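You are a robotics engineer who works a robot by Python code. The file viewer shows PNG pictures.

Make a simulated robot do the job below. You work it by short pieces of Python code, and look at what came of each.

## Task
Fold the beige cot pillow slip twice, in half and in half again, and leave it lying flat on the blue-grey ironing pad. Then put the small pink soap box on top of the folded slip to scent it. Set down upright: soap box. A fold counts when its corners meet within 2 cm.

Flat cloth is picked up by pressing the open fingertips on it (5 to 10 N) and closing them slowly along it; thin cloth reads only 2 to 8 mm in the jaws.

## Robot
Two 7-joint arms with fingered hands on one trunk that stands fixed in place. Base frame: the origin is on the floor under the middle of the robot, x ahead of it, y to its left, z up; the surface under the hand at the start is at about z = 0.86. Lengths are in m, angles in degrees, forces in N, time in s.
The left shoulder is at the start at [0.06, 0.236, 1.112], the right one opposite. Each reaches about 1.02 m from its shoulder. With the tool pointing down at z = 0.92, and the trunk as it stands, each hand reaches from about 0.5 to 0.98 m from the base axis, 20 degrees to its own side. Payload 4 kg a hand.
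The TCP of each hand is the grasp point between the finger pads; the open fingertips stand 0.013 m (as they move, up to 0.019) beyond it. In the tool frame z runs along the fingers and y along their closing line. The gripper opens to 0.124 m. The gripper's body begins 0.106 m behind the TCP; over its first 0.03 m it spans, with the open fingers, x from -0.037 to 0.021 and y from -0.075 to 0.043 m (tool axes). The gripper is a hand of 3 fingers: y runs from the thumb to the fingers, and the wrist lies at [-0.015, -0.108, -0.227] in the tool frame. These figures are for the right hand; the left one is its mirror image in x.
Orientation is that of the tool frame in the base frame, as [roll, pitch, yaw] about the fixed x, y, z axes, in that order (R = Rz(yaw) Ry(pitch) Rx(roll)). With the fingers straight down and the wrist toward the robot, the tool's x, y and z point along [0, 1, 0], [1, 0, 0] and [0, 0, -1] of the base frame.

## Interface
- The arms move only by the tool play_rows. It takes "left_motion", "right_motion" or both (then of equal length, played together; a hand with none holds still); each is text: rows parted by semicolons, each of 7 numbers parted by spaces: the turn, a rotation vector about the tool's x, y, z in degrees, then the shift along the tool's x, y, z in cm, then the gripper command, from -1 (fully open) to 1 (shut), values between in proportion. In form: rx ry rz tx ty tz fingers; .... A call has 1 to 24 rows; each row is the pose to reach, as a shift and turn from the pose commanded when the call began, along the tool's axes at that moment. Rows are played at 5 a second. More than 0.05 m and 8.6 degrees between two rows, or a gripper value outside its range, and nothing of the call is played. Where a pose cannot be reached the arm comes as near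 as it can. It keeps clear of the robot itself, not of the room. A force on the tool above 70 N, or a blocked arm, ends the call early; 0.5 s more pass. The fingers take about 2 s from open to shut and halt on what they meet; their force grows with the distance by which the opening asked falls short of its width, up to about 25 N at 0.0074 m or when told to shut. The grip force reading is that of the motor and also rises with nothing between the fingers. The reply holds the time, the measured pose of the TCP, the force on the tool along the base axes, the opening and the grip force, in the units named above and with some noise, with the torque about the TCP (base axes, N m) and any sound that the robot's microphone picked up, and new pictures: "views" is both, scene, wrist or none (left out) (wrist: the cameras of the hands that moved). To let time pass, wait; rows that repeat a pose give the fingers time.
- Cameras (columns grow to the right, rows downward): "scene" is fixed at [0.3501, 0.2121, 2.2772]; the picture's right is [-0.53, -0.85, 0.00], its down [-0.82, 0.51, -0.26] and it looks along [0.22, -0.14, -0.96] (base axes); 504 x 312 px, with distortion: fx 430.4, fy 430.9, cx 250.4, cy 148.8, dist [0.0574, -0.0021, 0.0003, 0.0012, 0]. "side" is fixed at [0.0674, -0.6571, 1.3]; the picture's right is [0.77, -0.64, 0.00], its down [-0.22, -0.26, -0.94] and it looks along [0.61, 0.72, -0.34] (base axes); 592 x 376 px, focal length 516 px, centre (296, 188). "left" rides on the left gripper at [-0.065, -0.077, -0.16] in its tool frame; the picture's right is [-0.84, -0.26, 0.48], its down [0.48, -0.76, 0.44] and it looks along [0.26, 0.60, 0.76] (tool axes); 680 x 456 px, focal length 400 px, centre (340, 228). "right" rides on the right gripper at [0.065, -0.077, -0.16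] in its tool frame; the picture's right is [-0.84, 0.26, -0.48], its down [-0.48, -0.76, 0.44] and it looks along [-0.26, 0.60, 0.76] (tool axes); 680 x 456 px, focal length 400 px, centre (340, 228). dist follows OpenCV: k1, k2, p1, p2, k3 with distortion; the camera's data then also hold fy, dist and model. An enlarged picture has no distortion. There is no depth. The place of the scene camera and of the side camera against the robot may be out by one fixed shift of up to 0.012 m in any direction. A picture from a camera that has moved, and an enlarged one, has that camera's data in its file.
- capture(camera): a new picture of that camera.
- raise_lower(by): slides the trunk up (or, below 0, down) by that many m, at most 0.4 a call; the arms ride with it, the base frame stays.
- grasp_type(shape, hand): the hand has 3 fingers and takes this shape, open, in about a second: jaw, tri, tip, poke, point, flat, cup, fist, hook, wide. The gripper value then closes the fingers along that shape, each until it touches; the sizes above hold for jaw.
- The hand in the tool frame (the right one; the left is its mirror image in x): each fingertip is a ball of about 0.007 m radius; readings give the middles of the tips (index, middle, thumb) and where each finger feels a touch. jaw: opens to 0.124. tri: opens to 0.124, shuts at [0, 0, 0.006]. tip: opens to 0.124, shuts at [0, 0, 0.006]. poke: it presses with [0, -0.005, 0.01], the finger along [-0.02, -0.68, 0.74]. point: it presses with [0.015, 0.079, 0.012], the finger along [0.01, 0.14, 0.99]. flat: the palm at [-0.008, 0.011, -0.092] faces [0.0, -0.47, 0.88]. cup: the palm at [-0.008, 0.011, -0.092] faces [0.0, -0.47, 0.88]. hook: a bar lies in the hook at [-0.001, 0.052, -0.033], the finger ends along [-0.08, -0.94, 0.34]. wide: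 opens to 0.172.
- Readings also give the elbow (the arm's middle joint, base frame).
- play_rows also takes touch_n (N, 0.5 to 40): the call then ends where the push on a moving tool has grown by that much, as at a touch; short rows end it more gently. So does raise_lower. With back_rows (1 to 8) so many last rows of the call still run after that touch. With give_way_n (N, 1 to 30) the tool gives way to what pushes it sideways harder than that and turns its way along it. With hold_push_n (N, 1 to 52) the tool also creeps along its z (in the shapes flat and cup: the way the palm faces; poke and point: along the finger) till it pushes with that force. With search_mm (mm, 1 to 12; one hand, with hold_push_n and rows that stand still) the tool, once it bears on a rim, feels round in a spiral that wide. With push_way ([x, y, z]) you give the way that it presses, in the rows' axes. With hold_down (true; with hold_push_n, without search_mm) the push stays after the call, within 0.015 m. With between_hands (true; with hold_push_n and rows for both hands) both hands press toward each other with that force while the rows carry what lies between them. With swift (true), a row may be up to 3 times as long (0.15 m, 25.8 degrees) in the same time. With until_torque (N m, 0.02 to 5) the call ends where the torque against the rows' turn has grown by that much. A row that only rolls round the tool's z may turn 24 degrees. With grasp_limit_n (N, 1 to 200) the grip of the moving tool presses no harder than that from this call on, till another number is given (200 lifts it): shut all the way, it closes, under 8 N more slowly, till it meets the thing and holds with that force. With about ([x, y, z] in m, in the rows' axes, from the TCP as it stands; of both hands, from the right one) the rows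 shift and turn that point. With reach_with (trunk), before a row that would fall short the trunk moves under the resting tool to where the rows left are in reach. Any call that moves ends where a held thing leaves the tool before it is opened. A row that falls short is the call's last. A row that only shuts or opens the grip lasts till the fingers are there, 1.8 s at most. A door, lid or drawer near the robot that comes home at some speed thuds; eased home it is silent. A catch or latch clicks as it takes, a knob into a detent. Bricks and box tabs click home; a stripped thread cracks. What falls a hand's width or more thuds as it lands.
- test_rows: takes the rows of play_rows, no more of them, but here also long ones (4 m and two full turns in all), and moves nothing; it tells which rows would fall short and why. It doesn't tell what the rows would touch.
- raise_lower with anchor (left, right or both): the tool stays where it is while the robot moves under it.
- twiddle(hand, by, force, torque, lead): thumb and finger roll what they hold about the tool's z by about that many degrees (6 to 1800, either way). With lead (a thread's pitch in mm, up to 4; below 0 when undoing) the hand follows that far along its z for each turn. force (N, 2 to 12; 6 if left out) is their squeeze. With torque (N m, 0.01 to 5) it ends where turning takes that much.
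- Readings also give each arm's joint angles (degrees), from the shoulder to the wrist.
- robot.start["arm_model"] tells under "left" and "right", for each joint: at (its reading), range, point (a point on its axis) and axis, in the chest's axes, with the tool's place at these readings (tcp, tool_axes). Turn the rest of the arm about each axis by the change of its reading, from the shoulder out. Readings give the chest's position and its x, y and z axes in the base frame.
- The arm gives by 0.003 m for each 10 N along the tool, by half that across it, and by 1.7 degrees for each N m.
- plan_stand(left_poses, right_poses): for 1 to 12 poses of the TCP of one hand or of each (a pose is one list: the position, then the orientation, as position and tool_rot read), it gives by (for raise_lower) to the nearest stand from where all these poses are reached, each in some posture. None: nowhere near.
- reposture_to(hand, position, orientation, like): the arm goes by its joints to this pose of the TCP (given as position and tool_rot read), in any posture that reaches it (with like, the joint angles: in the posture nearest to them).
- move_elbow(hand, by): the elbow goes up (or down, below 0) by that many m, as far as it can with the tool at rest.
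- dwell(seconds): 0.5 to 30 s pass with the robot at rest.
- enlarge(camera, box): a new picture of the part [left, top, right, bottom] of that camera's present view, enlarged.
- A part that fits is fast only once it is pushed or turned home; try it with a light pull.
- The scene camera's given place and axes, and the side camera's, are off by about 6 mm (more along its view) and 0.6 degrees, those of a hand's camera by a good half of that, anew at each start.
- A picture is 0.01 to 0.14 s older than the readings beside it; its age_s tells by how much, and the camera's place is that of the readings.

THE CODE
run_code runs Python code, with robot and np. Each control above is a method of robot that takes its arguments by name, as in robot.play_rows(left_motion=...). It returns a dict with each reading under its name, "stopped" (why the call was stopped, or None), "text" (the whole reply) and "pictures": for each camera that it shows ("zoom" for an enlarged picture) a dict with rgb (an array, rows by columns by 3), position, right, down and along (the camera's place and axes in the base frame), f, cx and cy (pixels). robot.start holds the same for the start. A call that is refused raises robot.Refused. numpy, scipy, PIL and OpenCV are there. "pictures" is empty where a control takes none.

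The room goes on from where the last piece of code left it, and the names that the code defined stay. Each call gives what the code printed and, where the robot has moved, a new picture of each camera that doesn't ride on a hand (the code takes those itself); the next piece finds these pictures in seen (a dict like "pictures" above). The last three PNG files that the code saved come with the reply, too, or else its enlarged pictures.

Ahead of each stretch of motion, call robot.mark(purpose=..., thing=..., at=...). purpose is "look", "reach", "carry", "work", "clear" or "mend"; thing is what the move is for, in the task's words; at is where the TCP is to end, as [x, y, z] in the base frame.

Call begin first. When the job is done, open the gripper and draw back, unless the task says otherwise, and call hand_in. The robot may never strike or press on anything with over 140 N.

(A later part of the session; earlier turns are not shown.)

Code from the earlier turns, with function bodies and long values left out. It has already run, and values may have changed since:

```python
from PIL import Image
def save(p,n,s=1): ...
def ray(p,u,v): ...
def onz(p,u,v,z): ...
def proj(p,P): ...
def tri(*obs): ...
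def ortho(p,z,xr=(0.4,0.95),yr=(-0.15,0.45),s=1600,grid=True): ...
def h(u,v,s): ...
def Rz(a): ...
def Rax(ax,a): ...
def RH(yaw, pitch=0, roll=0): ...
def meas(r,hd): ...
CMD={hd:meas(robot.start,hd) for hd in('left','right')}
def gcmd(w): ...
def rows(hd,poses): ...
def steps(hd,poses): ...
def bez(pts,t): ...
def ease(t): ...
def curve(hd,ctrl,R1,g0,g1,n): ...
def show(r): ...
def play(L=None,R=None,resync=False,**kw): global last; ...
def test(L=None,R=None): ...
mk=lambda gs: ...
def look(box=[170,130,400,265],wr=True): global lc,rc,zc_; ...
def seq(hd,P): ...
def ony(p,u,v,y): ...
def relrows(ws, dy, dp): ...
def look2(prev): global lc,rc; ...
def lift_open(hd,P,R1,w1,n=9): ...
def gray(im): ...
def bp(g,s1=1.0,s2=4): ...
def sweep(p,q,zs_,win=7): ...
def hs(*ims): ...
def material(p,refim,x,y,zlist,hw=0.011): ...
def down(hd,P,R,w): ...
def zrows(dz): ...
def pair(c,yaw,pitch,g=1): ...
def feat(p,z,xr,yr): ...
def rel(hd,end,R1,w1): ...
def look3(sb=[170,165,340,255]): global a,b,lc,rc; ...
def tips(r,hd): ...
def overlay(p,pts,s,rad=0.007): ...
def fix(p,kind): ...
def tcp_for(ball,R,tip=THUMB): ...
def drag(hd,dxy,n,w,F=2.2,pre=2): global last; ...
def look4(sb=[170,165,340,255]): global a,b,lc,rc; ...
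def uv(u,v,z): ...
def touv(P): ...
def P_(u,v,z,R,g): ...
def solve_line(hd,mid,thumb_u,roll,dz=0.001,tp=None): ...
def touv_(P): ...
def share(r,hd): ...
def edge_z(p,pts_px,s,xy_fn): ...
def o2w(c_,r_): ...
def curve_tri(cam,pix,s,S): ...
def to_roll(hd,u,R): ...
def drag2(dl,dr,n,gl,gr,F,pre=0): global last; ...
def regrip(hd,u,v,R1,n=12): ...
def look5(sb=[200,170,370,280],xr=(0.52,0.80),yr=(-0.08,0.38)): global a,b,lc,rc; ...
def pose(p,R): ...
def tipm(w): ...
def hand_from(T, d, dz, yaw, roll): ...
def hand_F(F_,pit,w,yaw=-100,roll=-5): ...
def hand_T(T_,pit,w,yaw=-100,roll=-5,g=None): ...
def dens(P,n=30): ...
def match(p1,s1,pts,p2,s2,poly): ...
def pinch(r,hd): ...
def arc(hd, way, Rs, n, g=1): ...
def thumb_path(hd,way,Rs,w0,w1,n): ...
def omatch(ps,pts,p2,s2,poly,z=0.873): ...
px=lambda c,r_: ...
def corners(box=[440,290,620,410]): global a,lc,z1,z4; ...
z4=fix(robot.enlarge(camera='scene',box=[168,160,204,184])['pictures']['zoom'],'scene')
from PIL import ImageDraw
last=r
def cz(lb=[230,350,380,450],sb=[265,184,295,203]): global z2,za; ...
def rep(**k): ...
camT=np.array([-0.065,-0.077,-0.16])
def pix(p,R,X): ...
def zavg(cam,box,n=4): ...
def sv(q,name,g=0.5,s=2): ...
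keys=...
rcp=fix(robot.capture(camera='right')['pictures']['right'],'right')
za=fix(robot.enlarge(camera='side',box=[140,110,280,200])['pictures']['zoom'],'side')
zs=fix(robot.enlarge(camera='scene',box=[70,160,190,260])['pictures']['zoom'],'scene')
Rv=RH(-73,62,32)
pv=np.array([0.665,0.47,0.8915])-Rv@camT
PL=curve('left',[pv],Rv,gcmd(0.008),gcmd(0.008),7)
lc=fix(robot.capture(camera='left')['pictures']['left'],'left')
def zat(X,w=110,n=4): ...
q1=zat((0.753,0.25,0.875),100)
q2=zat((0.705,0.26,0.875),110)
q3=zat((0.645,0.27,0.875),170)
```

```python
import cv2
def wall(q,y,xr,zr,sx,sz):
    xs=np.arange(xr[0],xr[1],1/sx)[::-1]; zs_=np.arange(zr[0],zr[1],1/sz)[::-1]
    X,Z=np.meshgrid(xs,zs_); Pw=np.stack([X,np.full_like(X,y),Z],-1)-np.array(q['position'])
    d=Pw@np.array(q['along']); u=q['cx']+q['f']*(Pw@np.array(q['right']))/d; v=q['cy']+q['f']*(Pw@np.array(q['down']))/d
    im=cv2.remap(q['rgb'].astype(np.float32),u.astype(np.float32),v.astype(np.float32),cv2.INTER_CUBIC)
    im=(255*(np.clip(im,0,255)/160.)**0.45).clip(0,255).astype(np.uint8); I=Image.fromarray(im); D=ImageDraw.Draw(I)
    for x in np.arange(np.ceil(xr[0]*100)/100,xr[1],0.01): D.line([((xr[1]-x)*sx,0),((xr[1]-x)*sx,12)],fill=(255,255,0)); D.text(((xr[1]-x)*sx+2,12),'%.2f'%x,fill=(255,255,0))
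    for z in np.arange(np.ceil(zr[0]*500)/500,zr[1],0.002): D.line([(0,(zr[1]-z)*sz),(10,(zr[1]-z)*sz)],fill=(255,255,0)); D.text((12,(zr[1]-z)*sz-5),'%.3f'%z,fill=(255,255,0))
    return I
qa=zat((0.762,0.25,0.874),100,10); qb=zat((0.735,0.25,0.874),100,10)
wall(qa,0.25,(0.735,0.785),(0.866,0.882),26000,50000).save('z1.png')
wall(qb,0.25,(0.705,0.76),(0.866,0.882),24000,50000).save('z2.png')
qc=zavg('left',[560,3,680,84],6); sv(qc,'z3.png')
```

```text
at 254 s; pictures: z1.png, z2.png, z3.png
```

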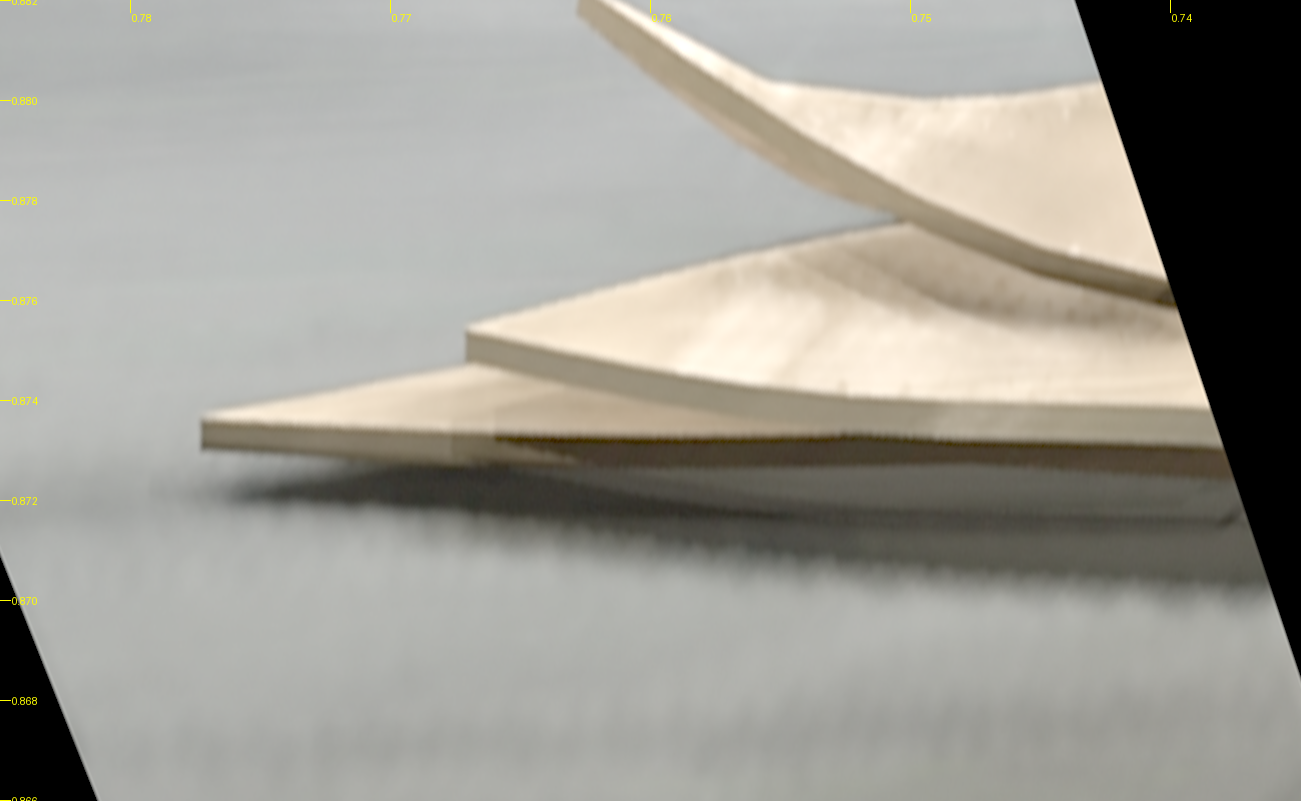

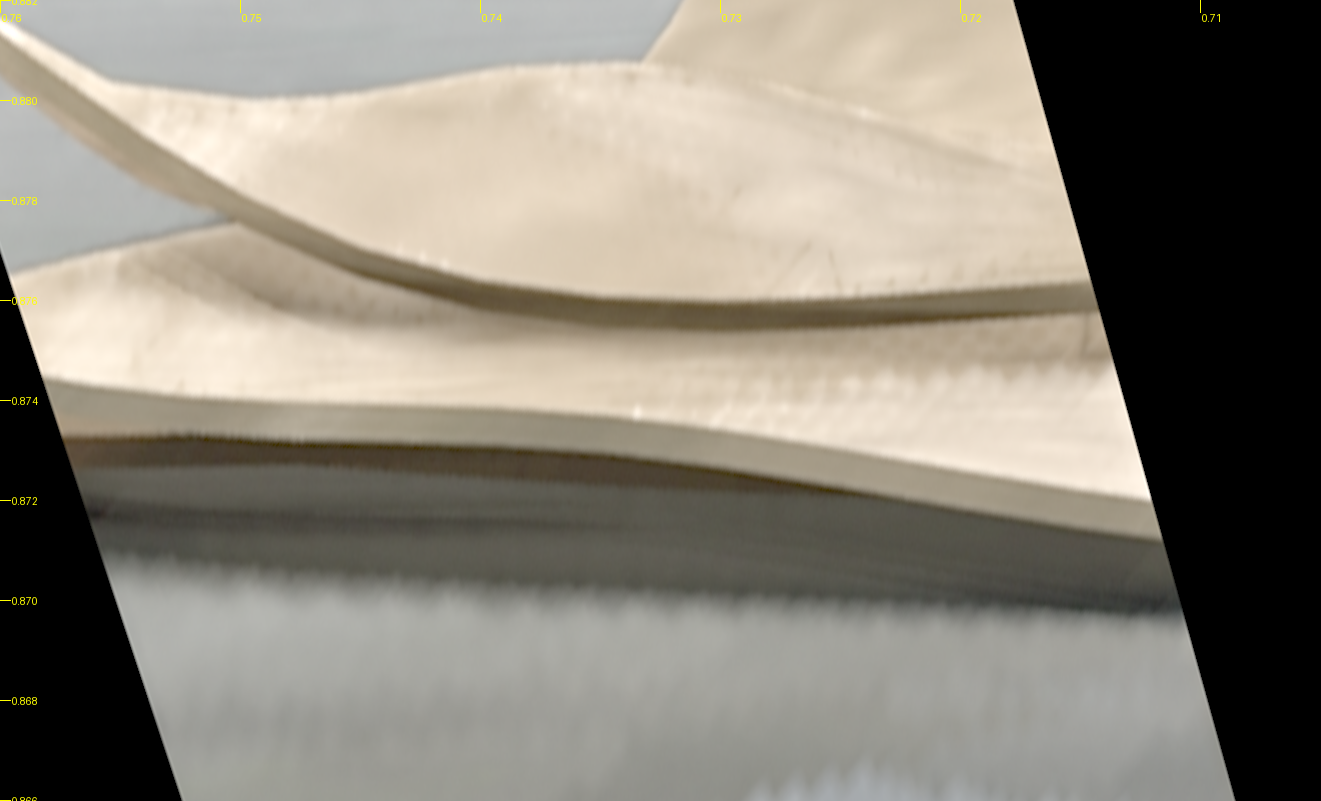

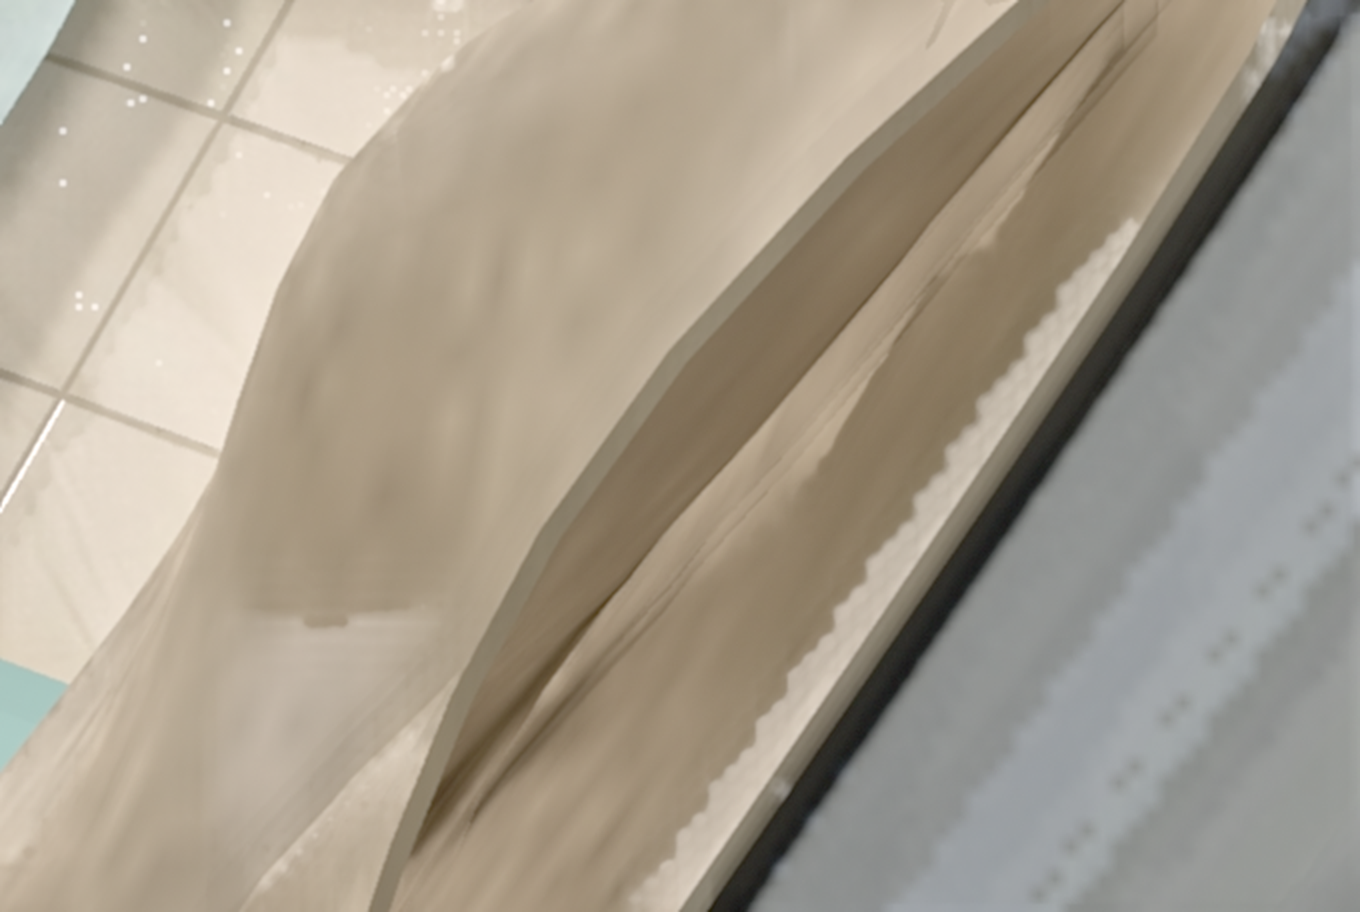

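```python
CMD['right']=meas(last,'right')
RR3=RH(32,18,-5)
PR=thumb_path('right',[(0.655,0.21,0.945),(0.712,0.243,0.91),(0.718,0.2455,0.8865)],[RH(50,16,-4),RH(36,18,-5),RR3],0.05,0.025,11)
Rv=RH(-70,60,4); pv=np.array([0.635,0.50,0.936])-Rv@camT; print(pv,[pix(pv,Rv,X).tolist() for X in((0.778,0.245,0.873),(0.70,0.26,0.873),(0.65,0.26,0.873))])
PL=curve('left',[pv],Rv,gcmd(0.008),gcmd(0.008),8); PL=PL+[PL[-1]]*3
test(L=PL,R=PR)
```

```text
[0.75736357 0.35610906 0.92725056] [[451.0, 341.0], [557.0, 304.0], [656.0, 262.0]]
L steps [0.007 4.365]
R steps [0.028 4.772]
every row is in reach
left fingertips at the last pose, as now bent (base frame): [[0.753, 0.343, 0.934], [0.769, 0.349, 0.935], [0.759, 0.355, 0.914]]
right fingertips at the last pose, as now bent (base frame): [[0.757, 0.28, 0.904], [0.765, 0.266, 0.906], [0.71, 0.239, 0.882]]
at 254 s; pictures: scene, side
```

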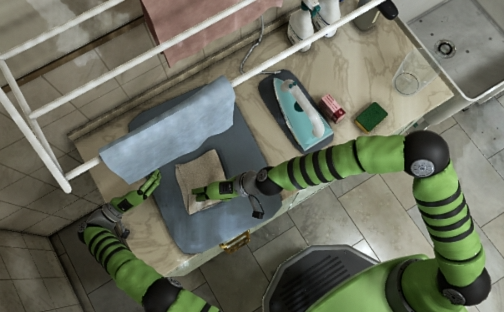

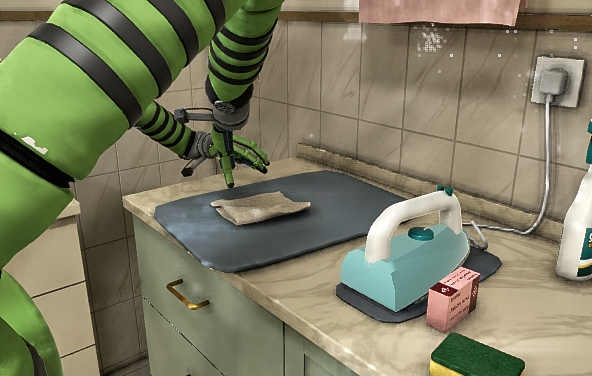

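```python
def top(name='z4.png',z=0.875):
    global z4
    z4=zavg('scene',[160,145,250,220],2); z4['rgb']=z4['rgb'].astype(np.uint8); Image.fromarray(ortho(z4,z,(0.56,0.80),(0.09,0.32),4000)).save(name)
top('o1.png'); ref4=z4
robot.mark(purpose='reach',thing='beige cot pillow slip',at=[float(x) for x in PR[-1][0]])
r=play(L=PL,R=PR)
print(tips(r,'right').round(4))
lc=fix(robot.capture(camera='left')['pictures']['left'],'left')
q1=zavg('left',[420,230,680,400],2); sv(q1,'z1.png',0.7)
zr=fix(robot.enlarge(camera='right',box=[160,200,560,456])['pictures']['zoom'],'right'); save(zr,'zr.png',2)
```

```text
t 256.3 stopped None
left position=[0.7581, 0.3551, 0.9268] tool_rot=[119.9, -3.9, 20.2] contact_force=[0.4, 0.4, -0.6] torque=[-0.03, 0.0, 0.03] width=0.0075 grasp_force=0.0 elbow=[0.4003, 0.446, 1.1462] joint angles=[27.4, 69.6, -12.2, 47.8, -96.0, -99.9, 49.3] fingertips=[[-0.0082, 0.0107, 0.0053], [0.0084, 0.0112, 0.0056], [0.0001, -0.011, 0.0065]]
right position=[0.7347, 0.2573, 0.8978] tool_rot=[161.8, 4.8, 122.1] contact_force=[0.0, -0.4, -0.3] torque=[-0.01, 0.03, -0.02] width=0.0246 grasp_force=0.1 elbow=[0.4174, -0.1228, 1.2543] joint angles=[-21.4, 71.0, 22.6, 74.5, -121.4, 29.8, 88.6] fingertips=[[0.0083, 0.0191, 0.0052], [-0.0094, 0.0199, 0.0051], [-0.0002, -0.0204, 0.0083]]
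{"left joints allow a turn about the tool's z of": [20.0, -130.0], "right joints allow a turn about the tool's z of": [90.0, -20.0]}
[[0.747  0.2749 0.8981]
 [0.757  0.2604 0.9   ]
 [0.7212 0.2472 0.8836]]
at 256 s; pictures: scene, side, o1.png, z1.png, zr.png
```

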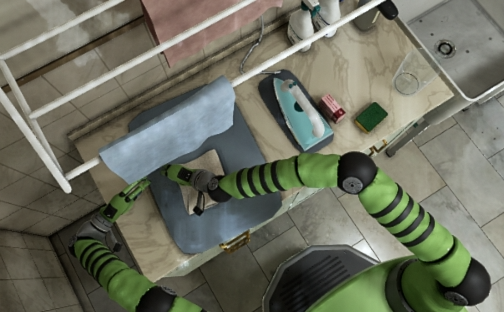

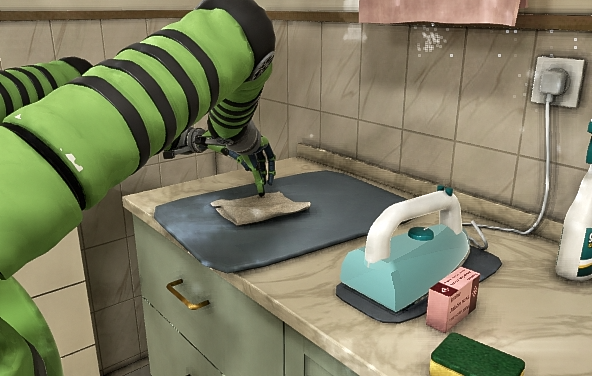

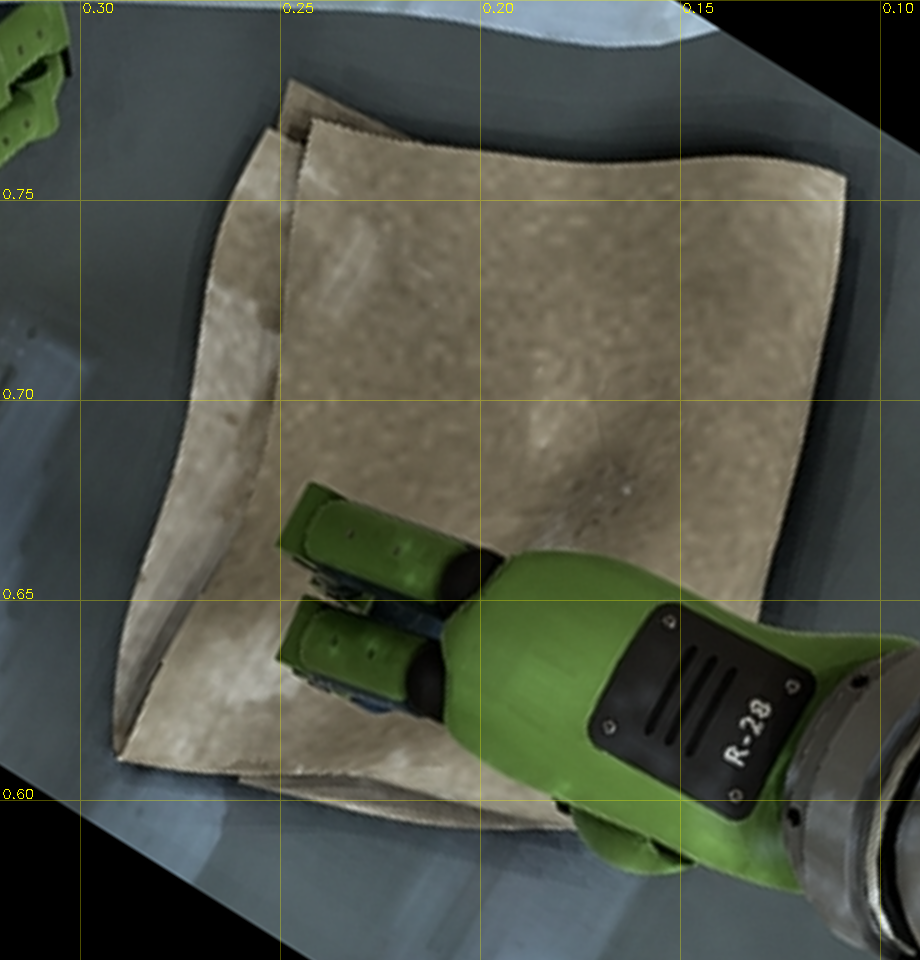

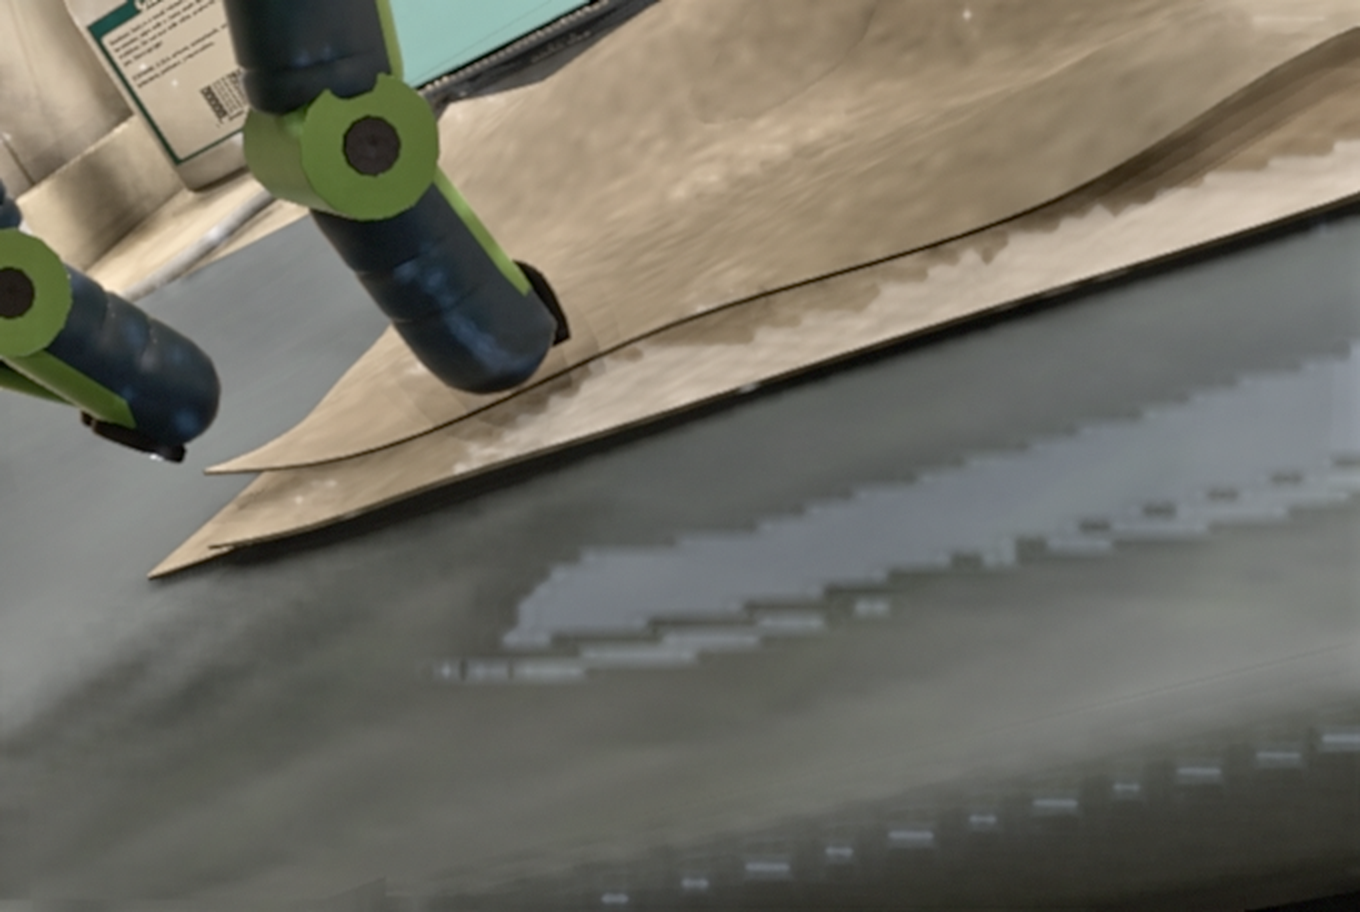

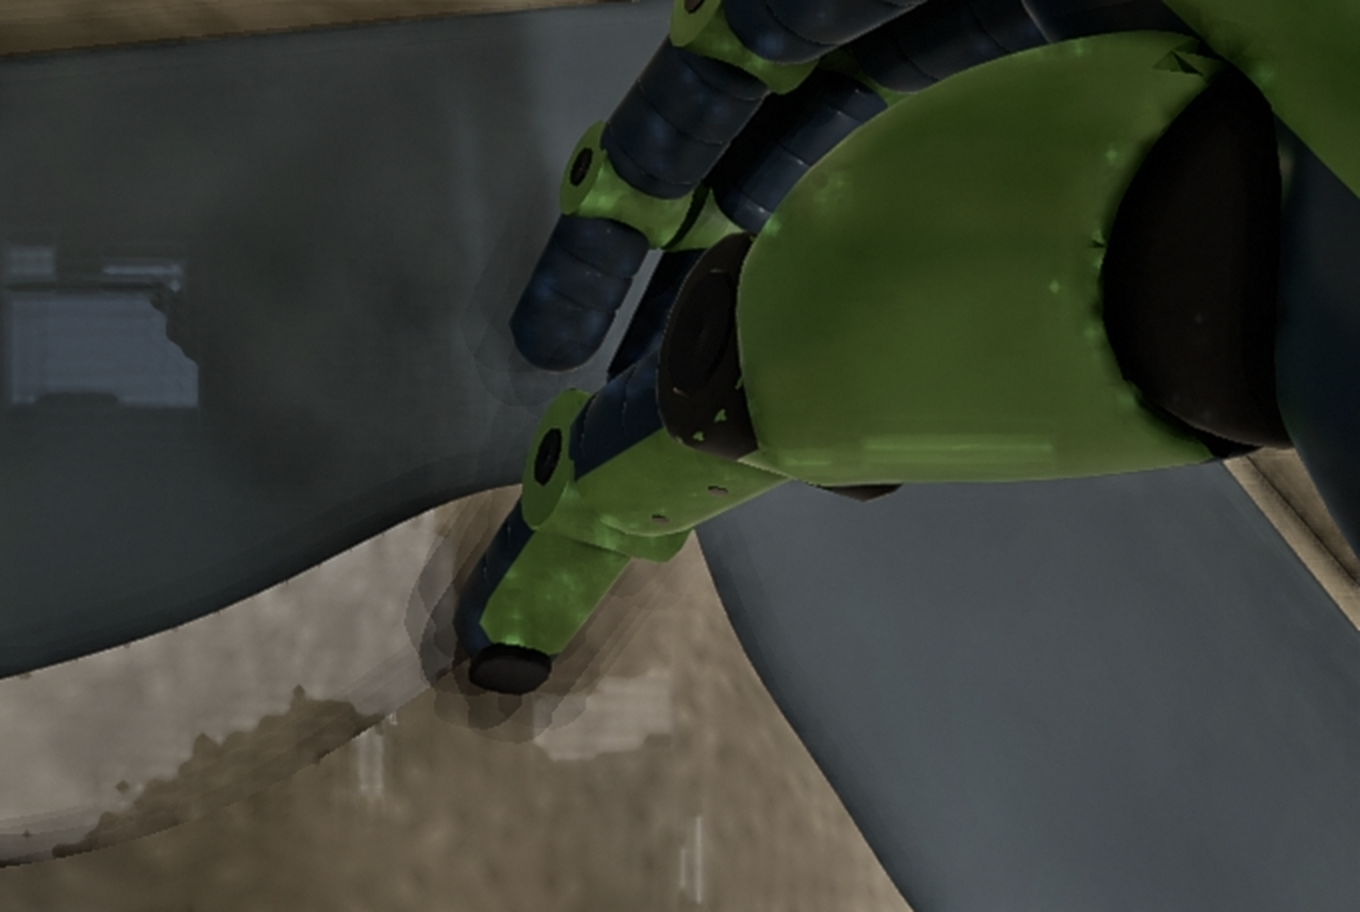

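```python
robot.mark(purpose='work',thing='beige cot pillow slip',at=[0.716,0.252,0.895])
p0,R0=meas(last,'right'); CMD['right']=(p0,R0)
r=play(R=[(p0+np.array([-0.001,-0.0028,0.0]),R0,gcmd(0.025))])
r=drag('right',(-0.017,-0.002),n=8,w=0.025,F=1.7,pre=3)
lc=fix(robot.capture(camera='left')['pictures']['left'],'left')
q1=zavg('left',[420,230,680,400],2); sv(q1,'z1.png',0.7)
zr=fix(robot.enlarge(camera='right',box=[160,200,560,456])['pictures']['zoom'],'right'); save(zr,'zr.png',2)
a=fix(robot.enlarge(camera='side',box=[200,165,320,240])['pictures']['zoom'],'side'); save(a,'a.png',2)
```

```text
t 257.3 stopped None
left position=[0.7581, 0.3549, 0.9268] tool_rot=[119.9, -3.9, 20.2] contact_force=[-0.2, -0.2, -0.1] torque=[0.02, -0.02, 0.02] width=0.0075 grasp_force=0.0 elbow=[0.4003, 0.446, 1.1462] joint angles=[27.4, 69.6, -12.2, 47.8, -96.0, -99.9, 49.3] fingertips=[[-0.0082, 0.0107, 0.0053], [0.0084, 0.0112, 0.0056], [0.0001, -0.011, 0.0065]]
right position=[0.7346, 0.255, 0.8972] tool_rot=[161.9, 4.8, 121.9] contact_force=[-0.5, 0.7, -1.0] torque=[0.01, 0.03, 0.0] width=0.0241 grasp_force=0.0 elbow=[0.4143, -0.1196, 1.2565] joint angles=[-21.3, 70.8, 22.6, 75.1, -121.6, 30.3, 89.1] fingertips=[[0.0083, 0.0191, 0.0052], [-0.0094, 0.0199, 0.0051], [-0.0002, -0.0204, 0.0083]]
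{"right joints allow a turn about the tool's z of": [90.0, -20.0]}
t 260.1 stopped None
left position=[0.7581, 0.3549, 0.9268] tool_rot=[119.9, -3.9, 20.2] contact_force=[-0.5, 0.2, 0.1] torque=[-0.04, -0.02, 0.03] width=0.0075 grasp_force=0.1 elbow=[0.3986, 0.4448, 1.1442] joint angles=[27.4, 69.6, -12.2, 47.8, -96.0, -99.9, 49.3] fingertips=[[-0.0082, 0.0107, 0.0053], [0.0084, 0.0112, 0.0056], [0.0001, -0.011, 0.0065]]
right position=[0.7165, 0.253, 0.8954] tool_rot=[161.9, 5.0, 121.9] contact_force=[0.7, 0.3, 2.1] torque=[-0.02, 0.01, -0.05] width=0.025 grasp_force=0.2 elbow=[0.4144, -0.1293, 1.2613] joint angles=[-20.8, 69.7, 23.5, 79.0, -124.8, 32.3, 92.6] fingertips=[[0.0083, 0.0191, 0.0052], [-0.0094, 0.0199, 0.0051], [-0.0002, -0.0204, 0.0083]]
{"right joints allow a turn about the tool's z of": [100.0, -90.0]}
[[0.7289 0.2705 0.8957]
 [0.7388 0.256  0.8975]
 [0.703  0.2429 0.8812]]
at 260 s; pictures: scene, side, z1.png, zr.png, a.png
```

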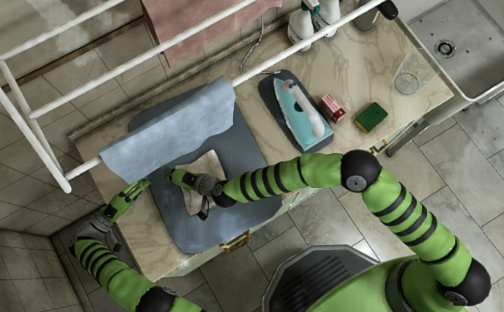

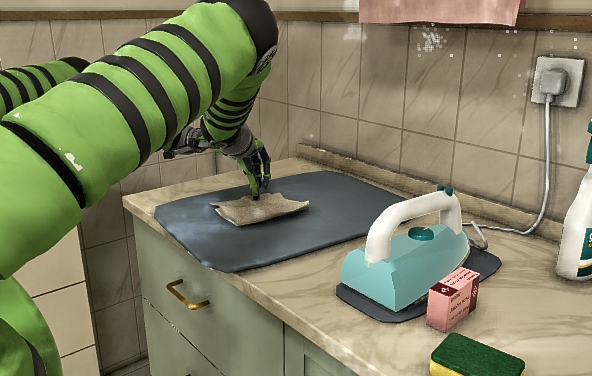

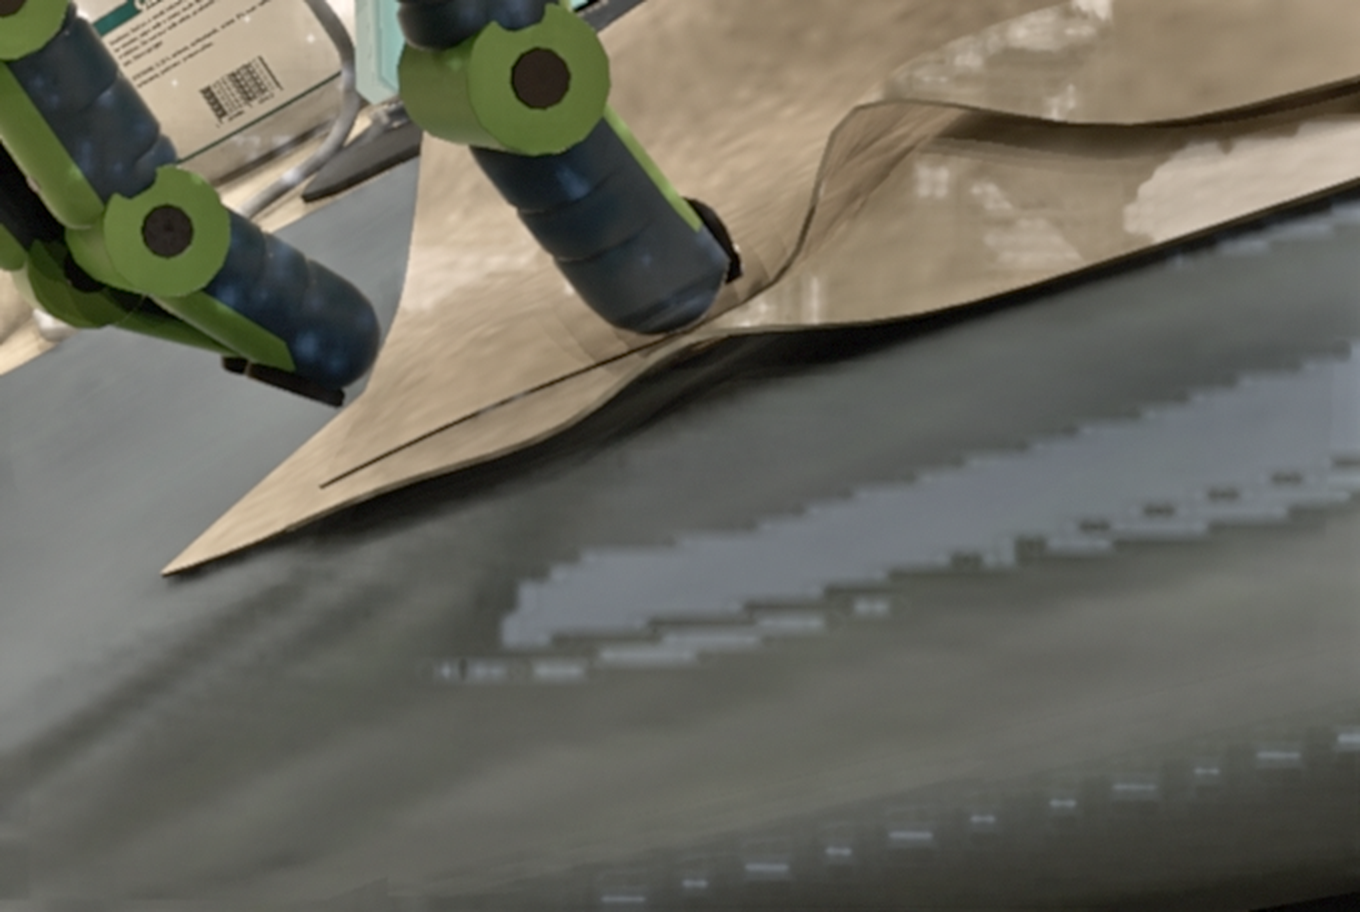

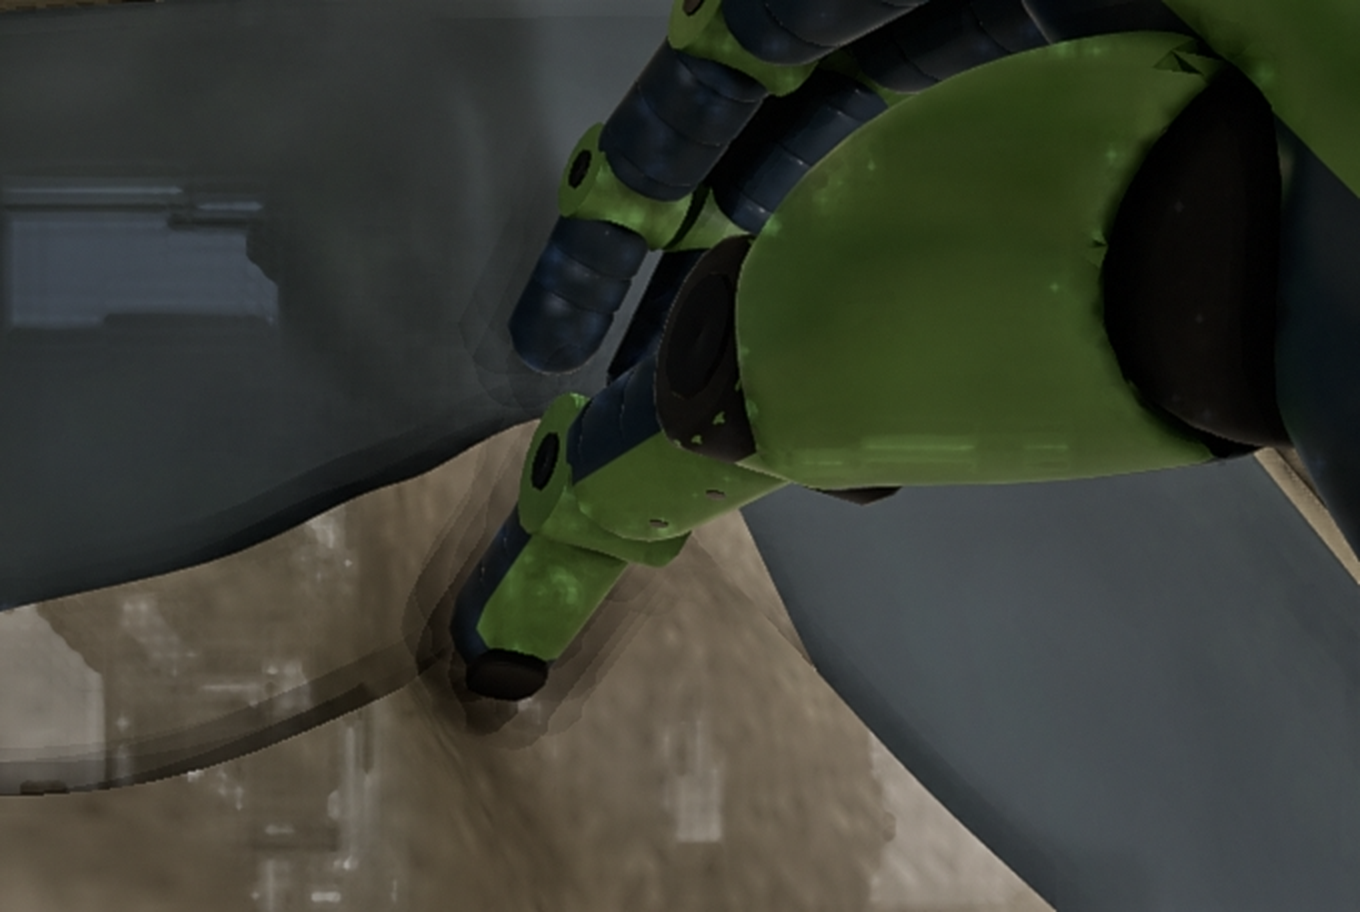

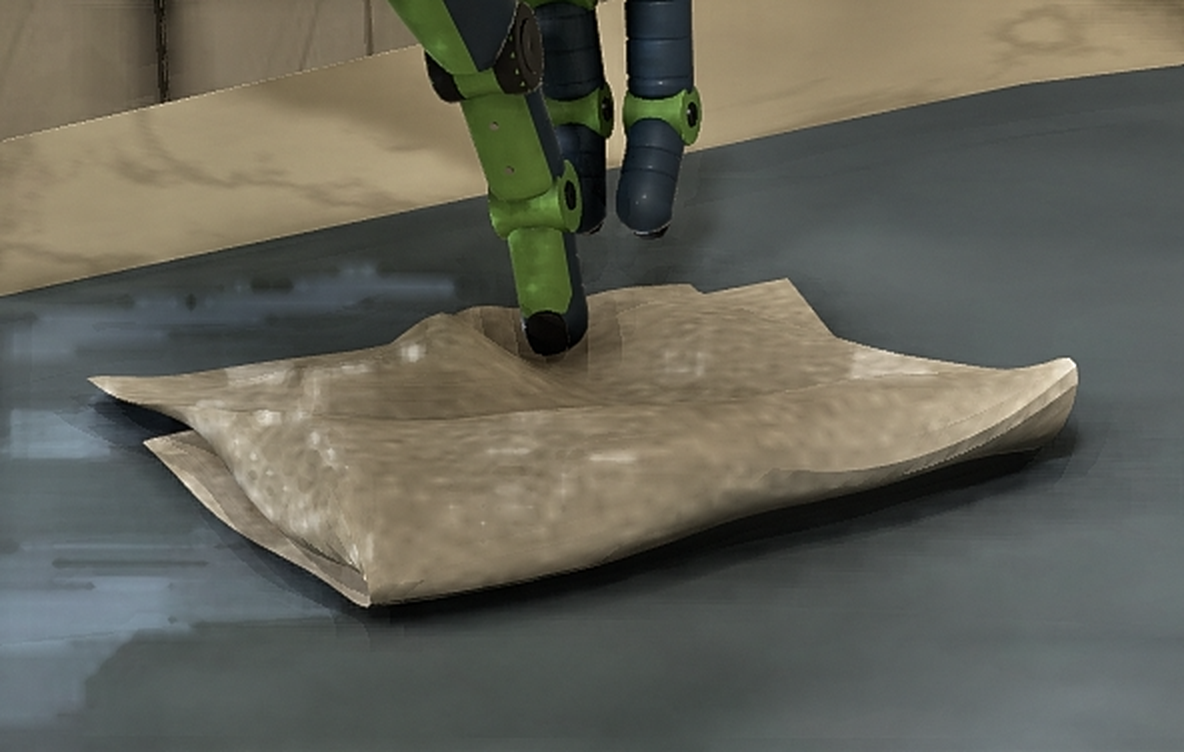

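```python
zr=zavg('right',[340,300,480,420],3); sv(zr,'zr.png',0.7)
q1=zavg('left',[470,285,600,372],5); sv(q1,'z1.png',0.45)
top('o1.png')
```

```text
at 260 s; pictures: zr.png, z1.png, o1.png
```

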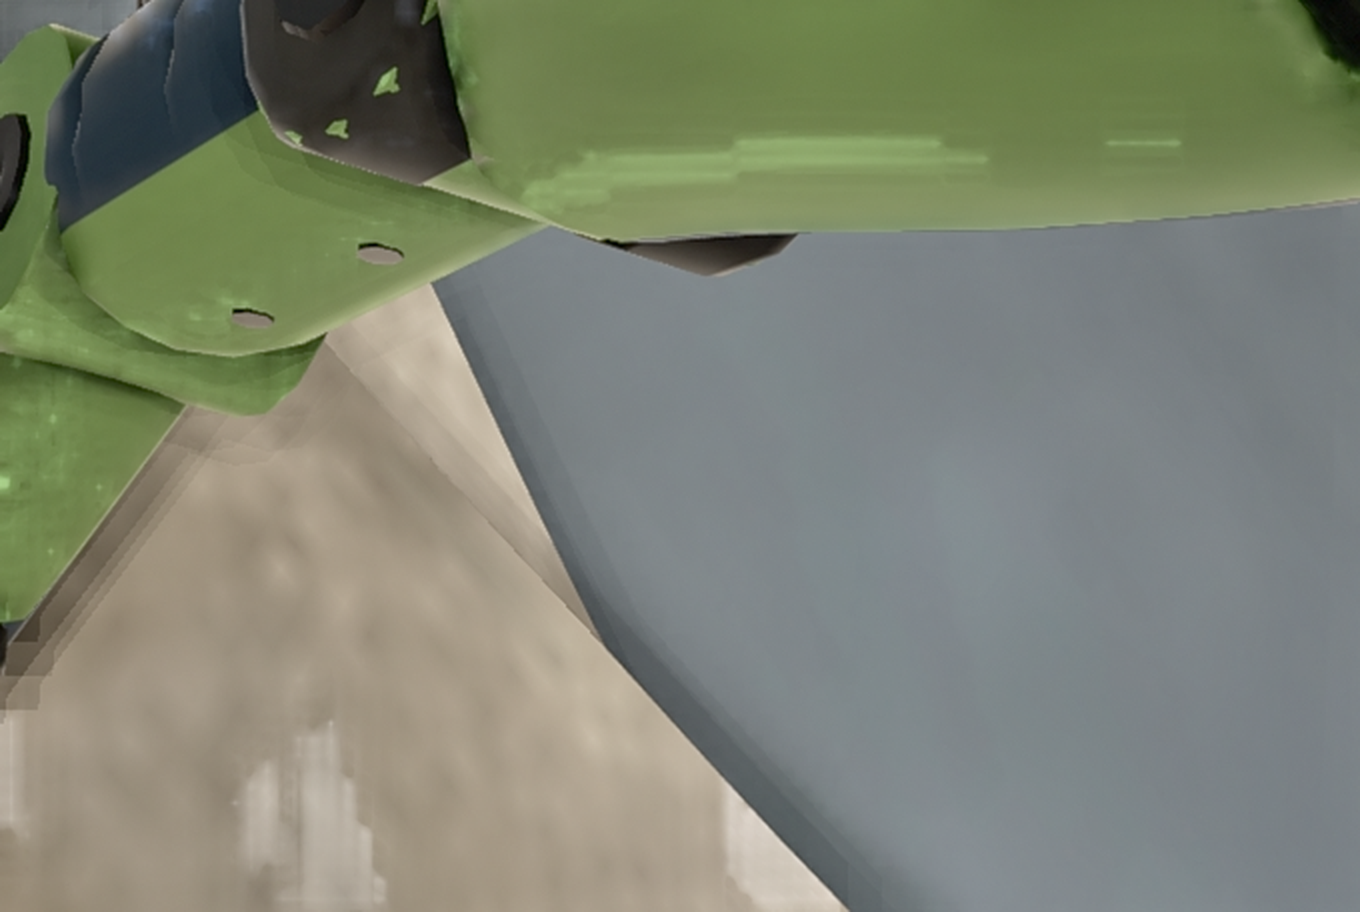

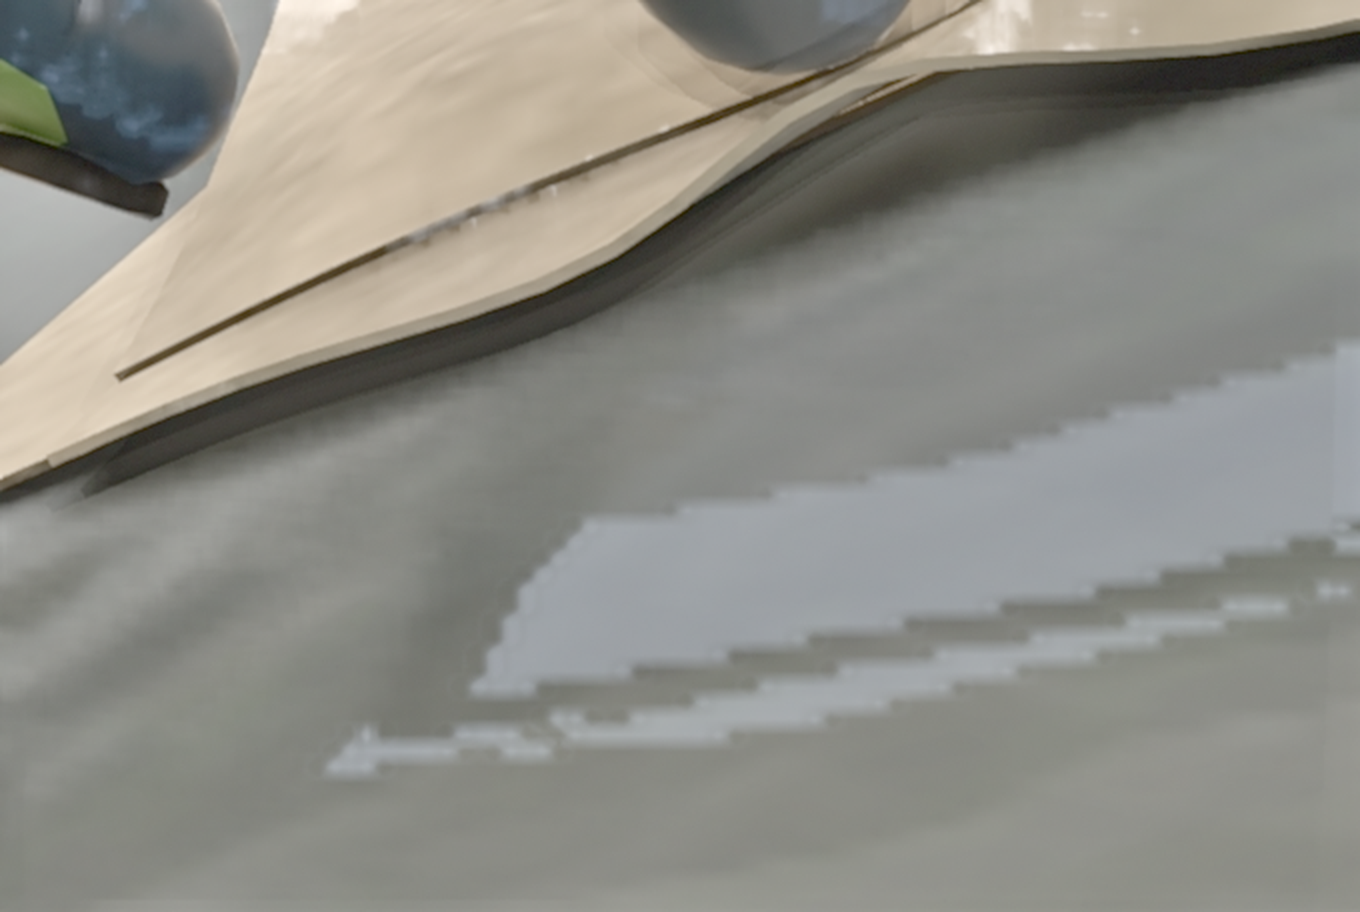

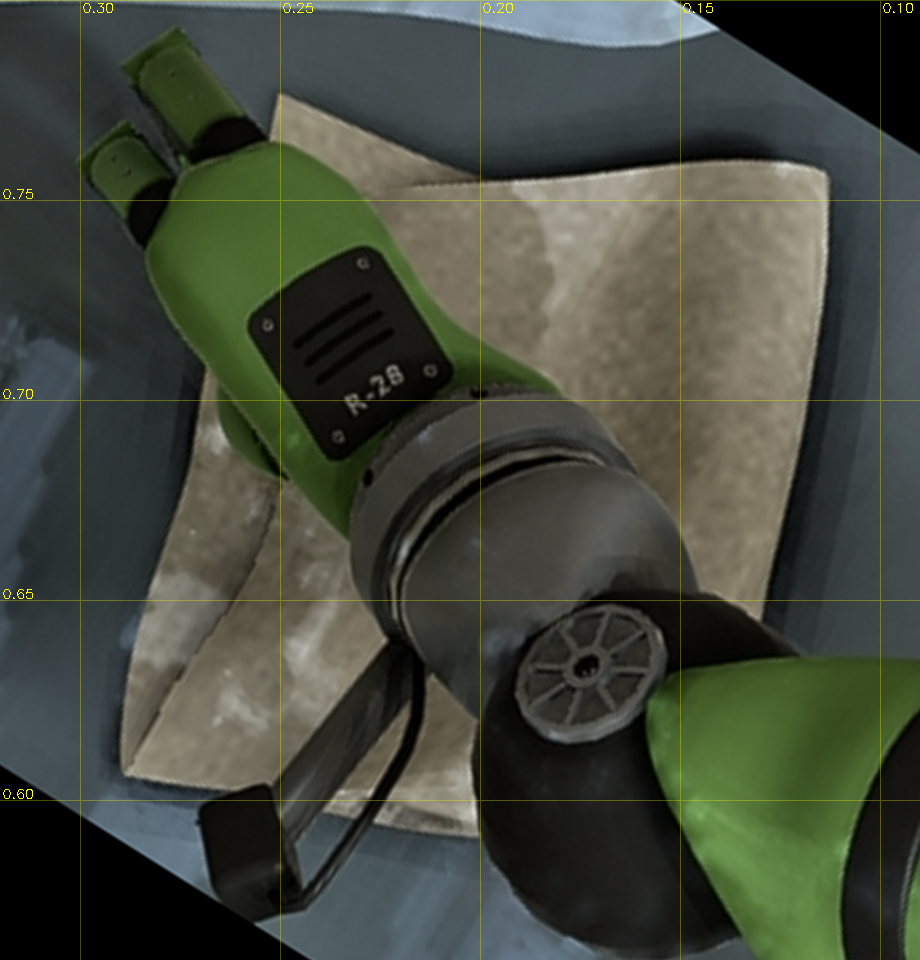

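```python
q2=zavg('left',[525,278,585,318],10); sv(q2,'z2.png',0.45)
for p in [(820,118),(870,97),(930,75)]:
    print([onz(q1,p[0]/2,p[1]/2,z)[:2].round(4) for z in (0.872,0.873,0.874)])
```

```text
[array([0.708 , 0.2379]), array([0.7068, 0.2419]), array([0.7057, 0.2459])]
[array([0.7049, 0.238 ]), array([0.7038, 0.242 ]), array([0.7027, 0.2461])]
[array([0.7013, 0.2388]), array([0.7002, 0.2428]), array([0.6992, 0.2468])]
at 260 s; pictures: z2.png
```

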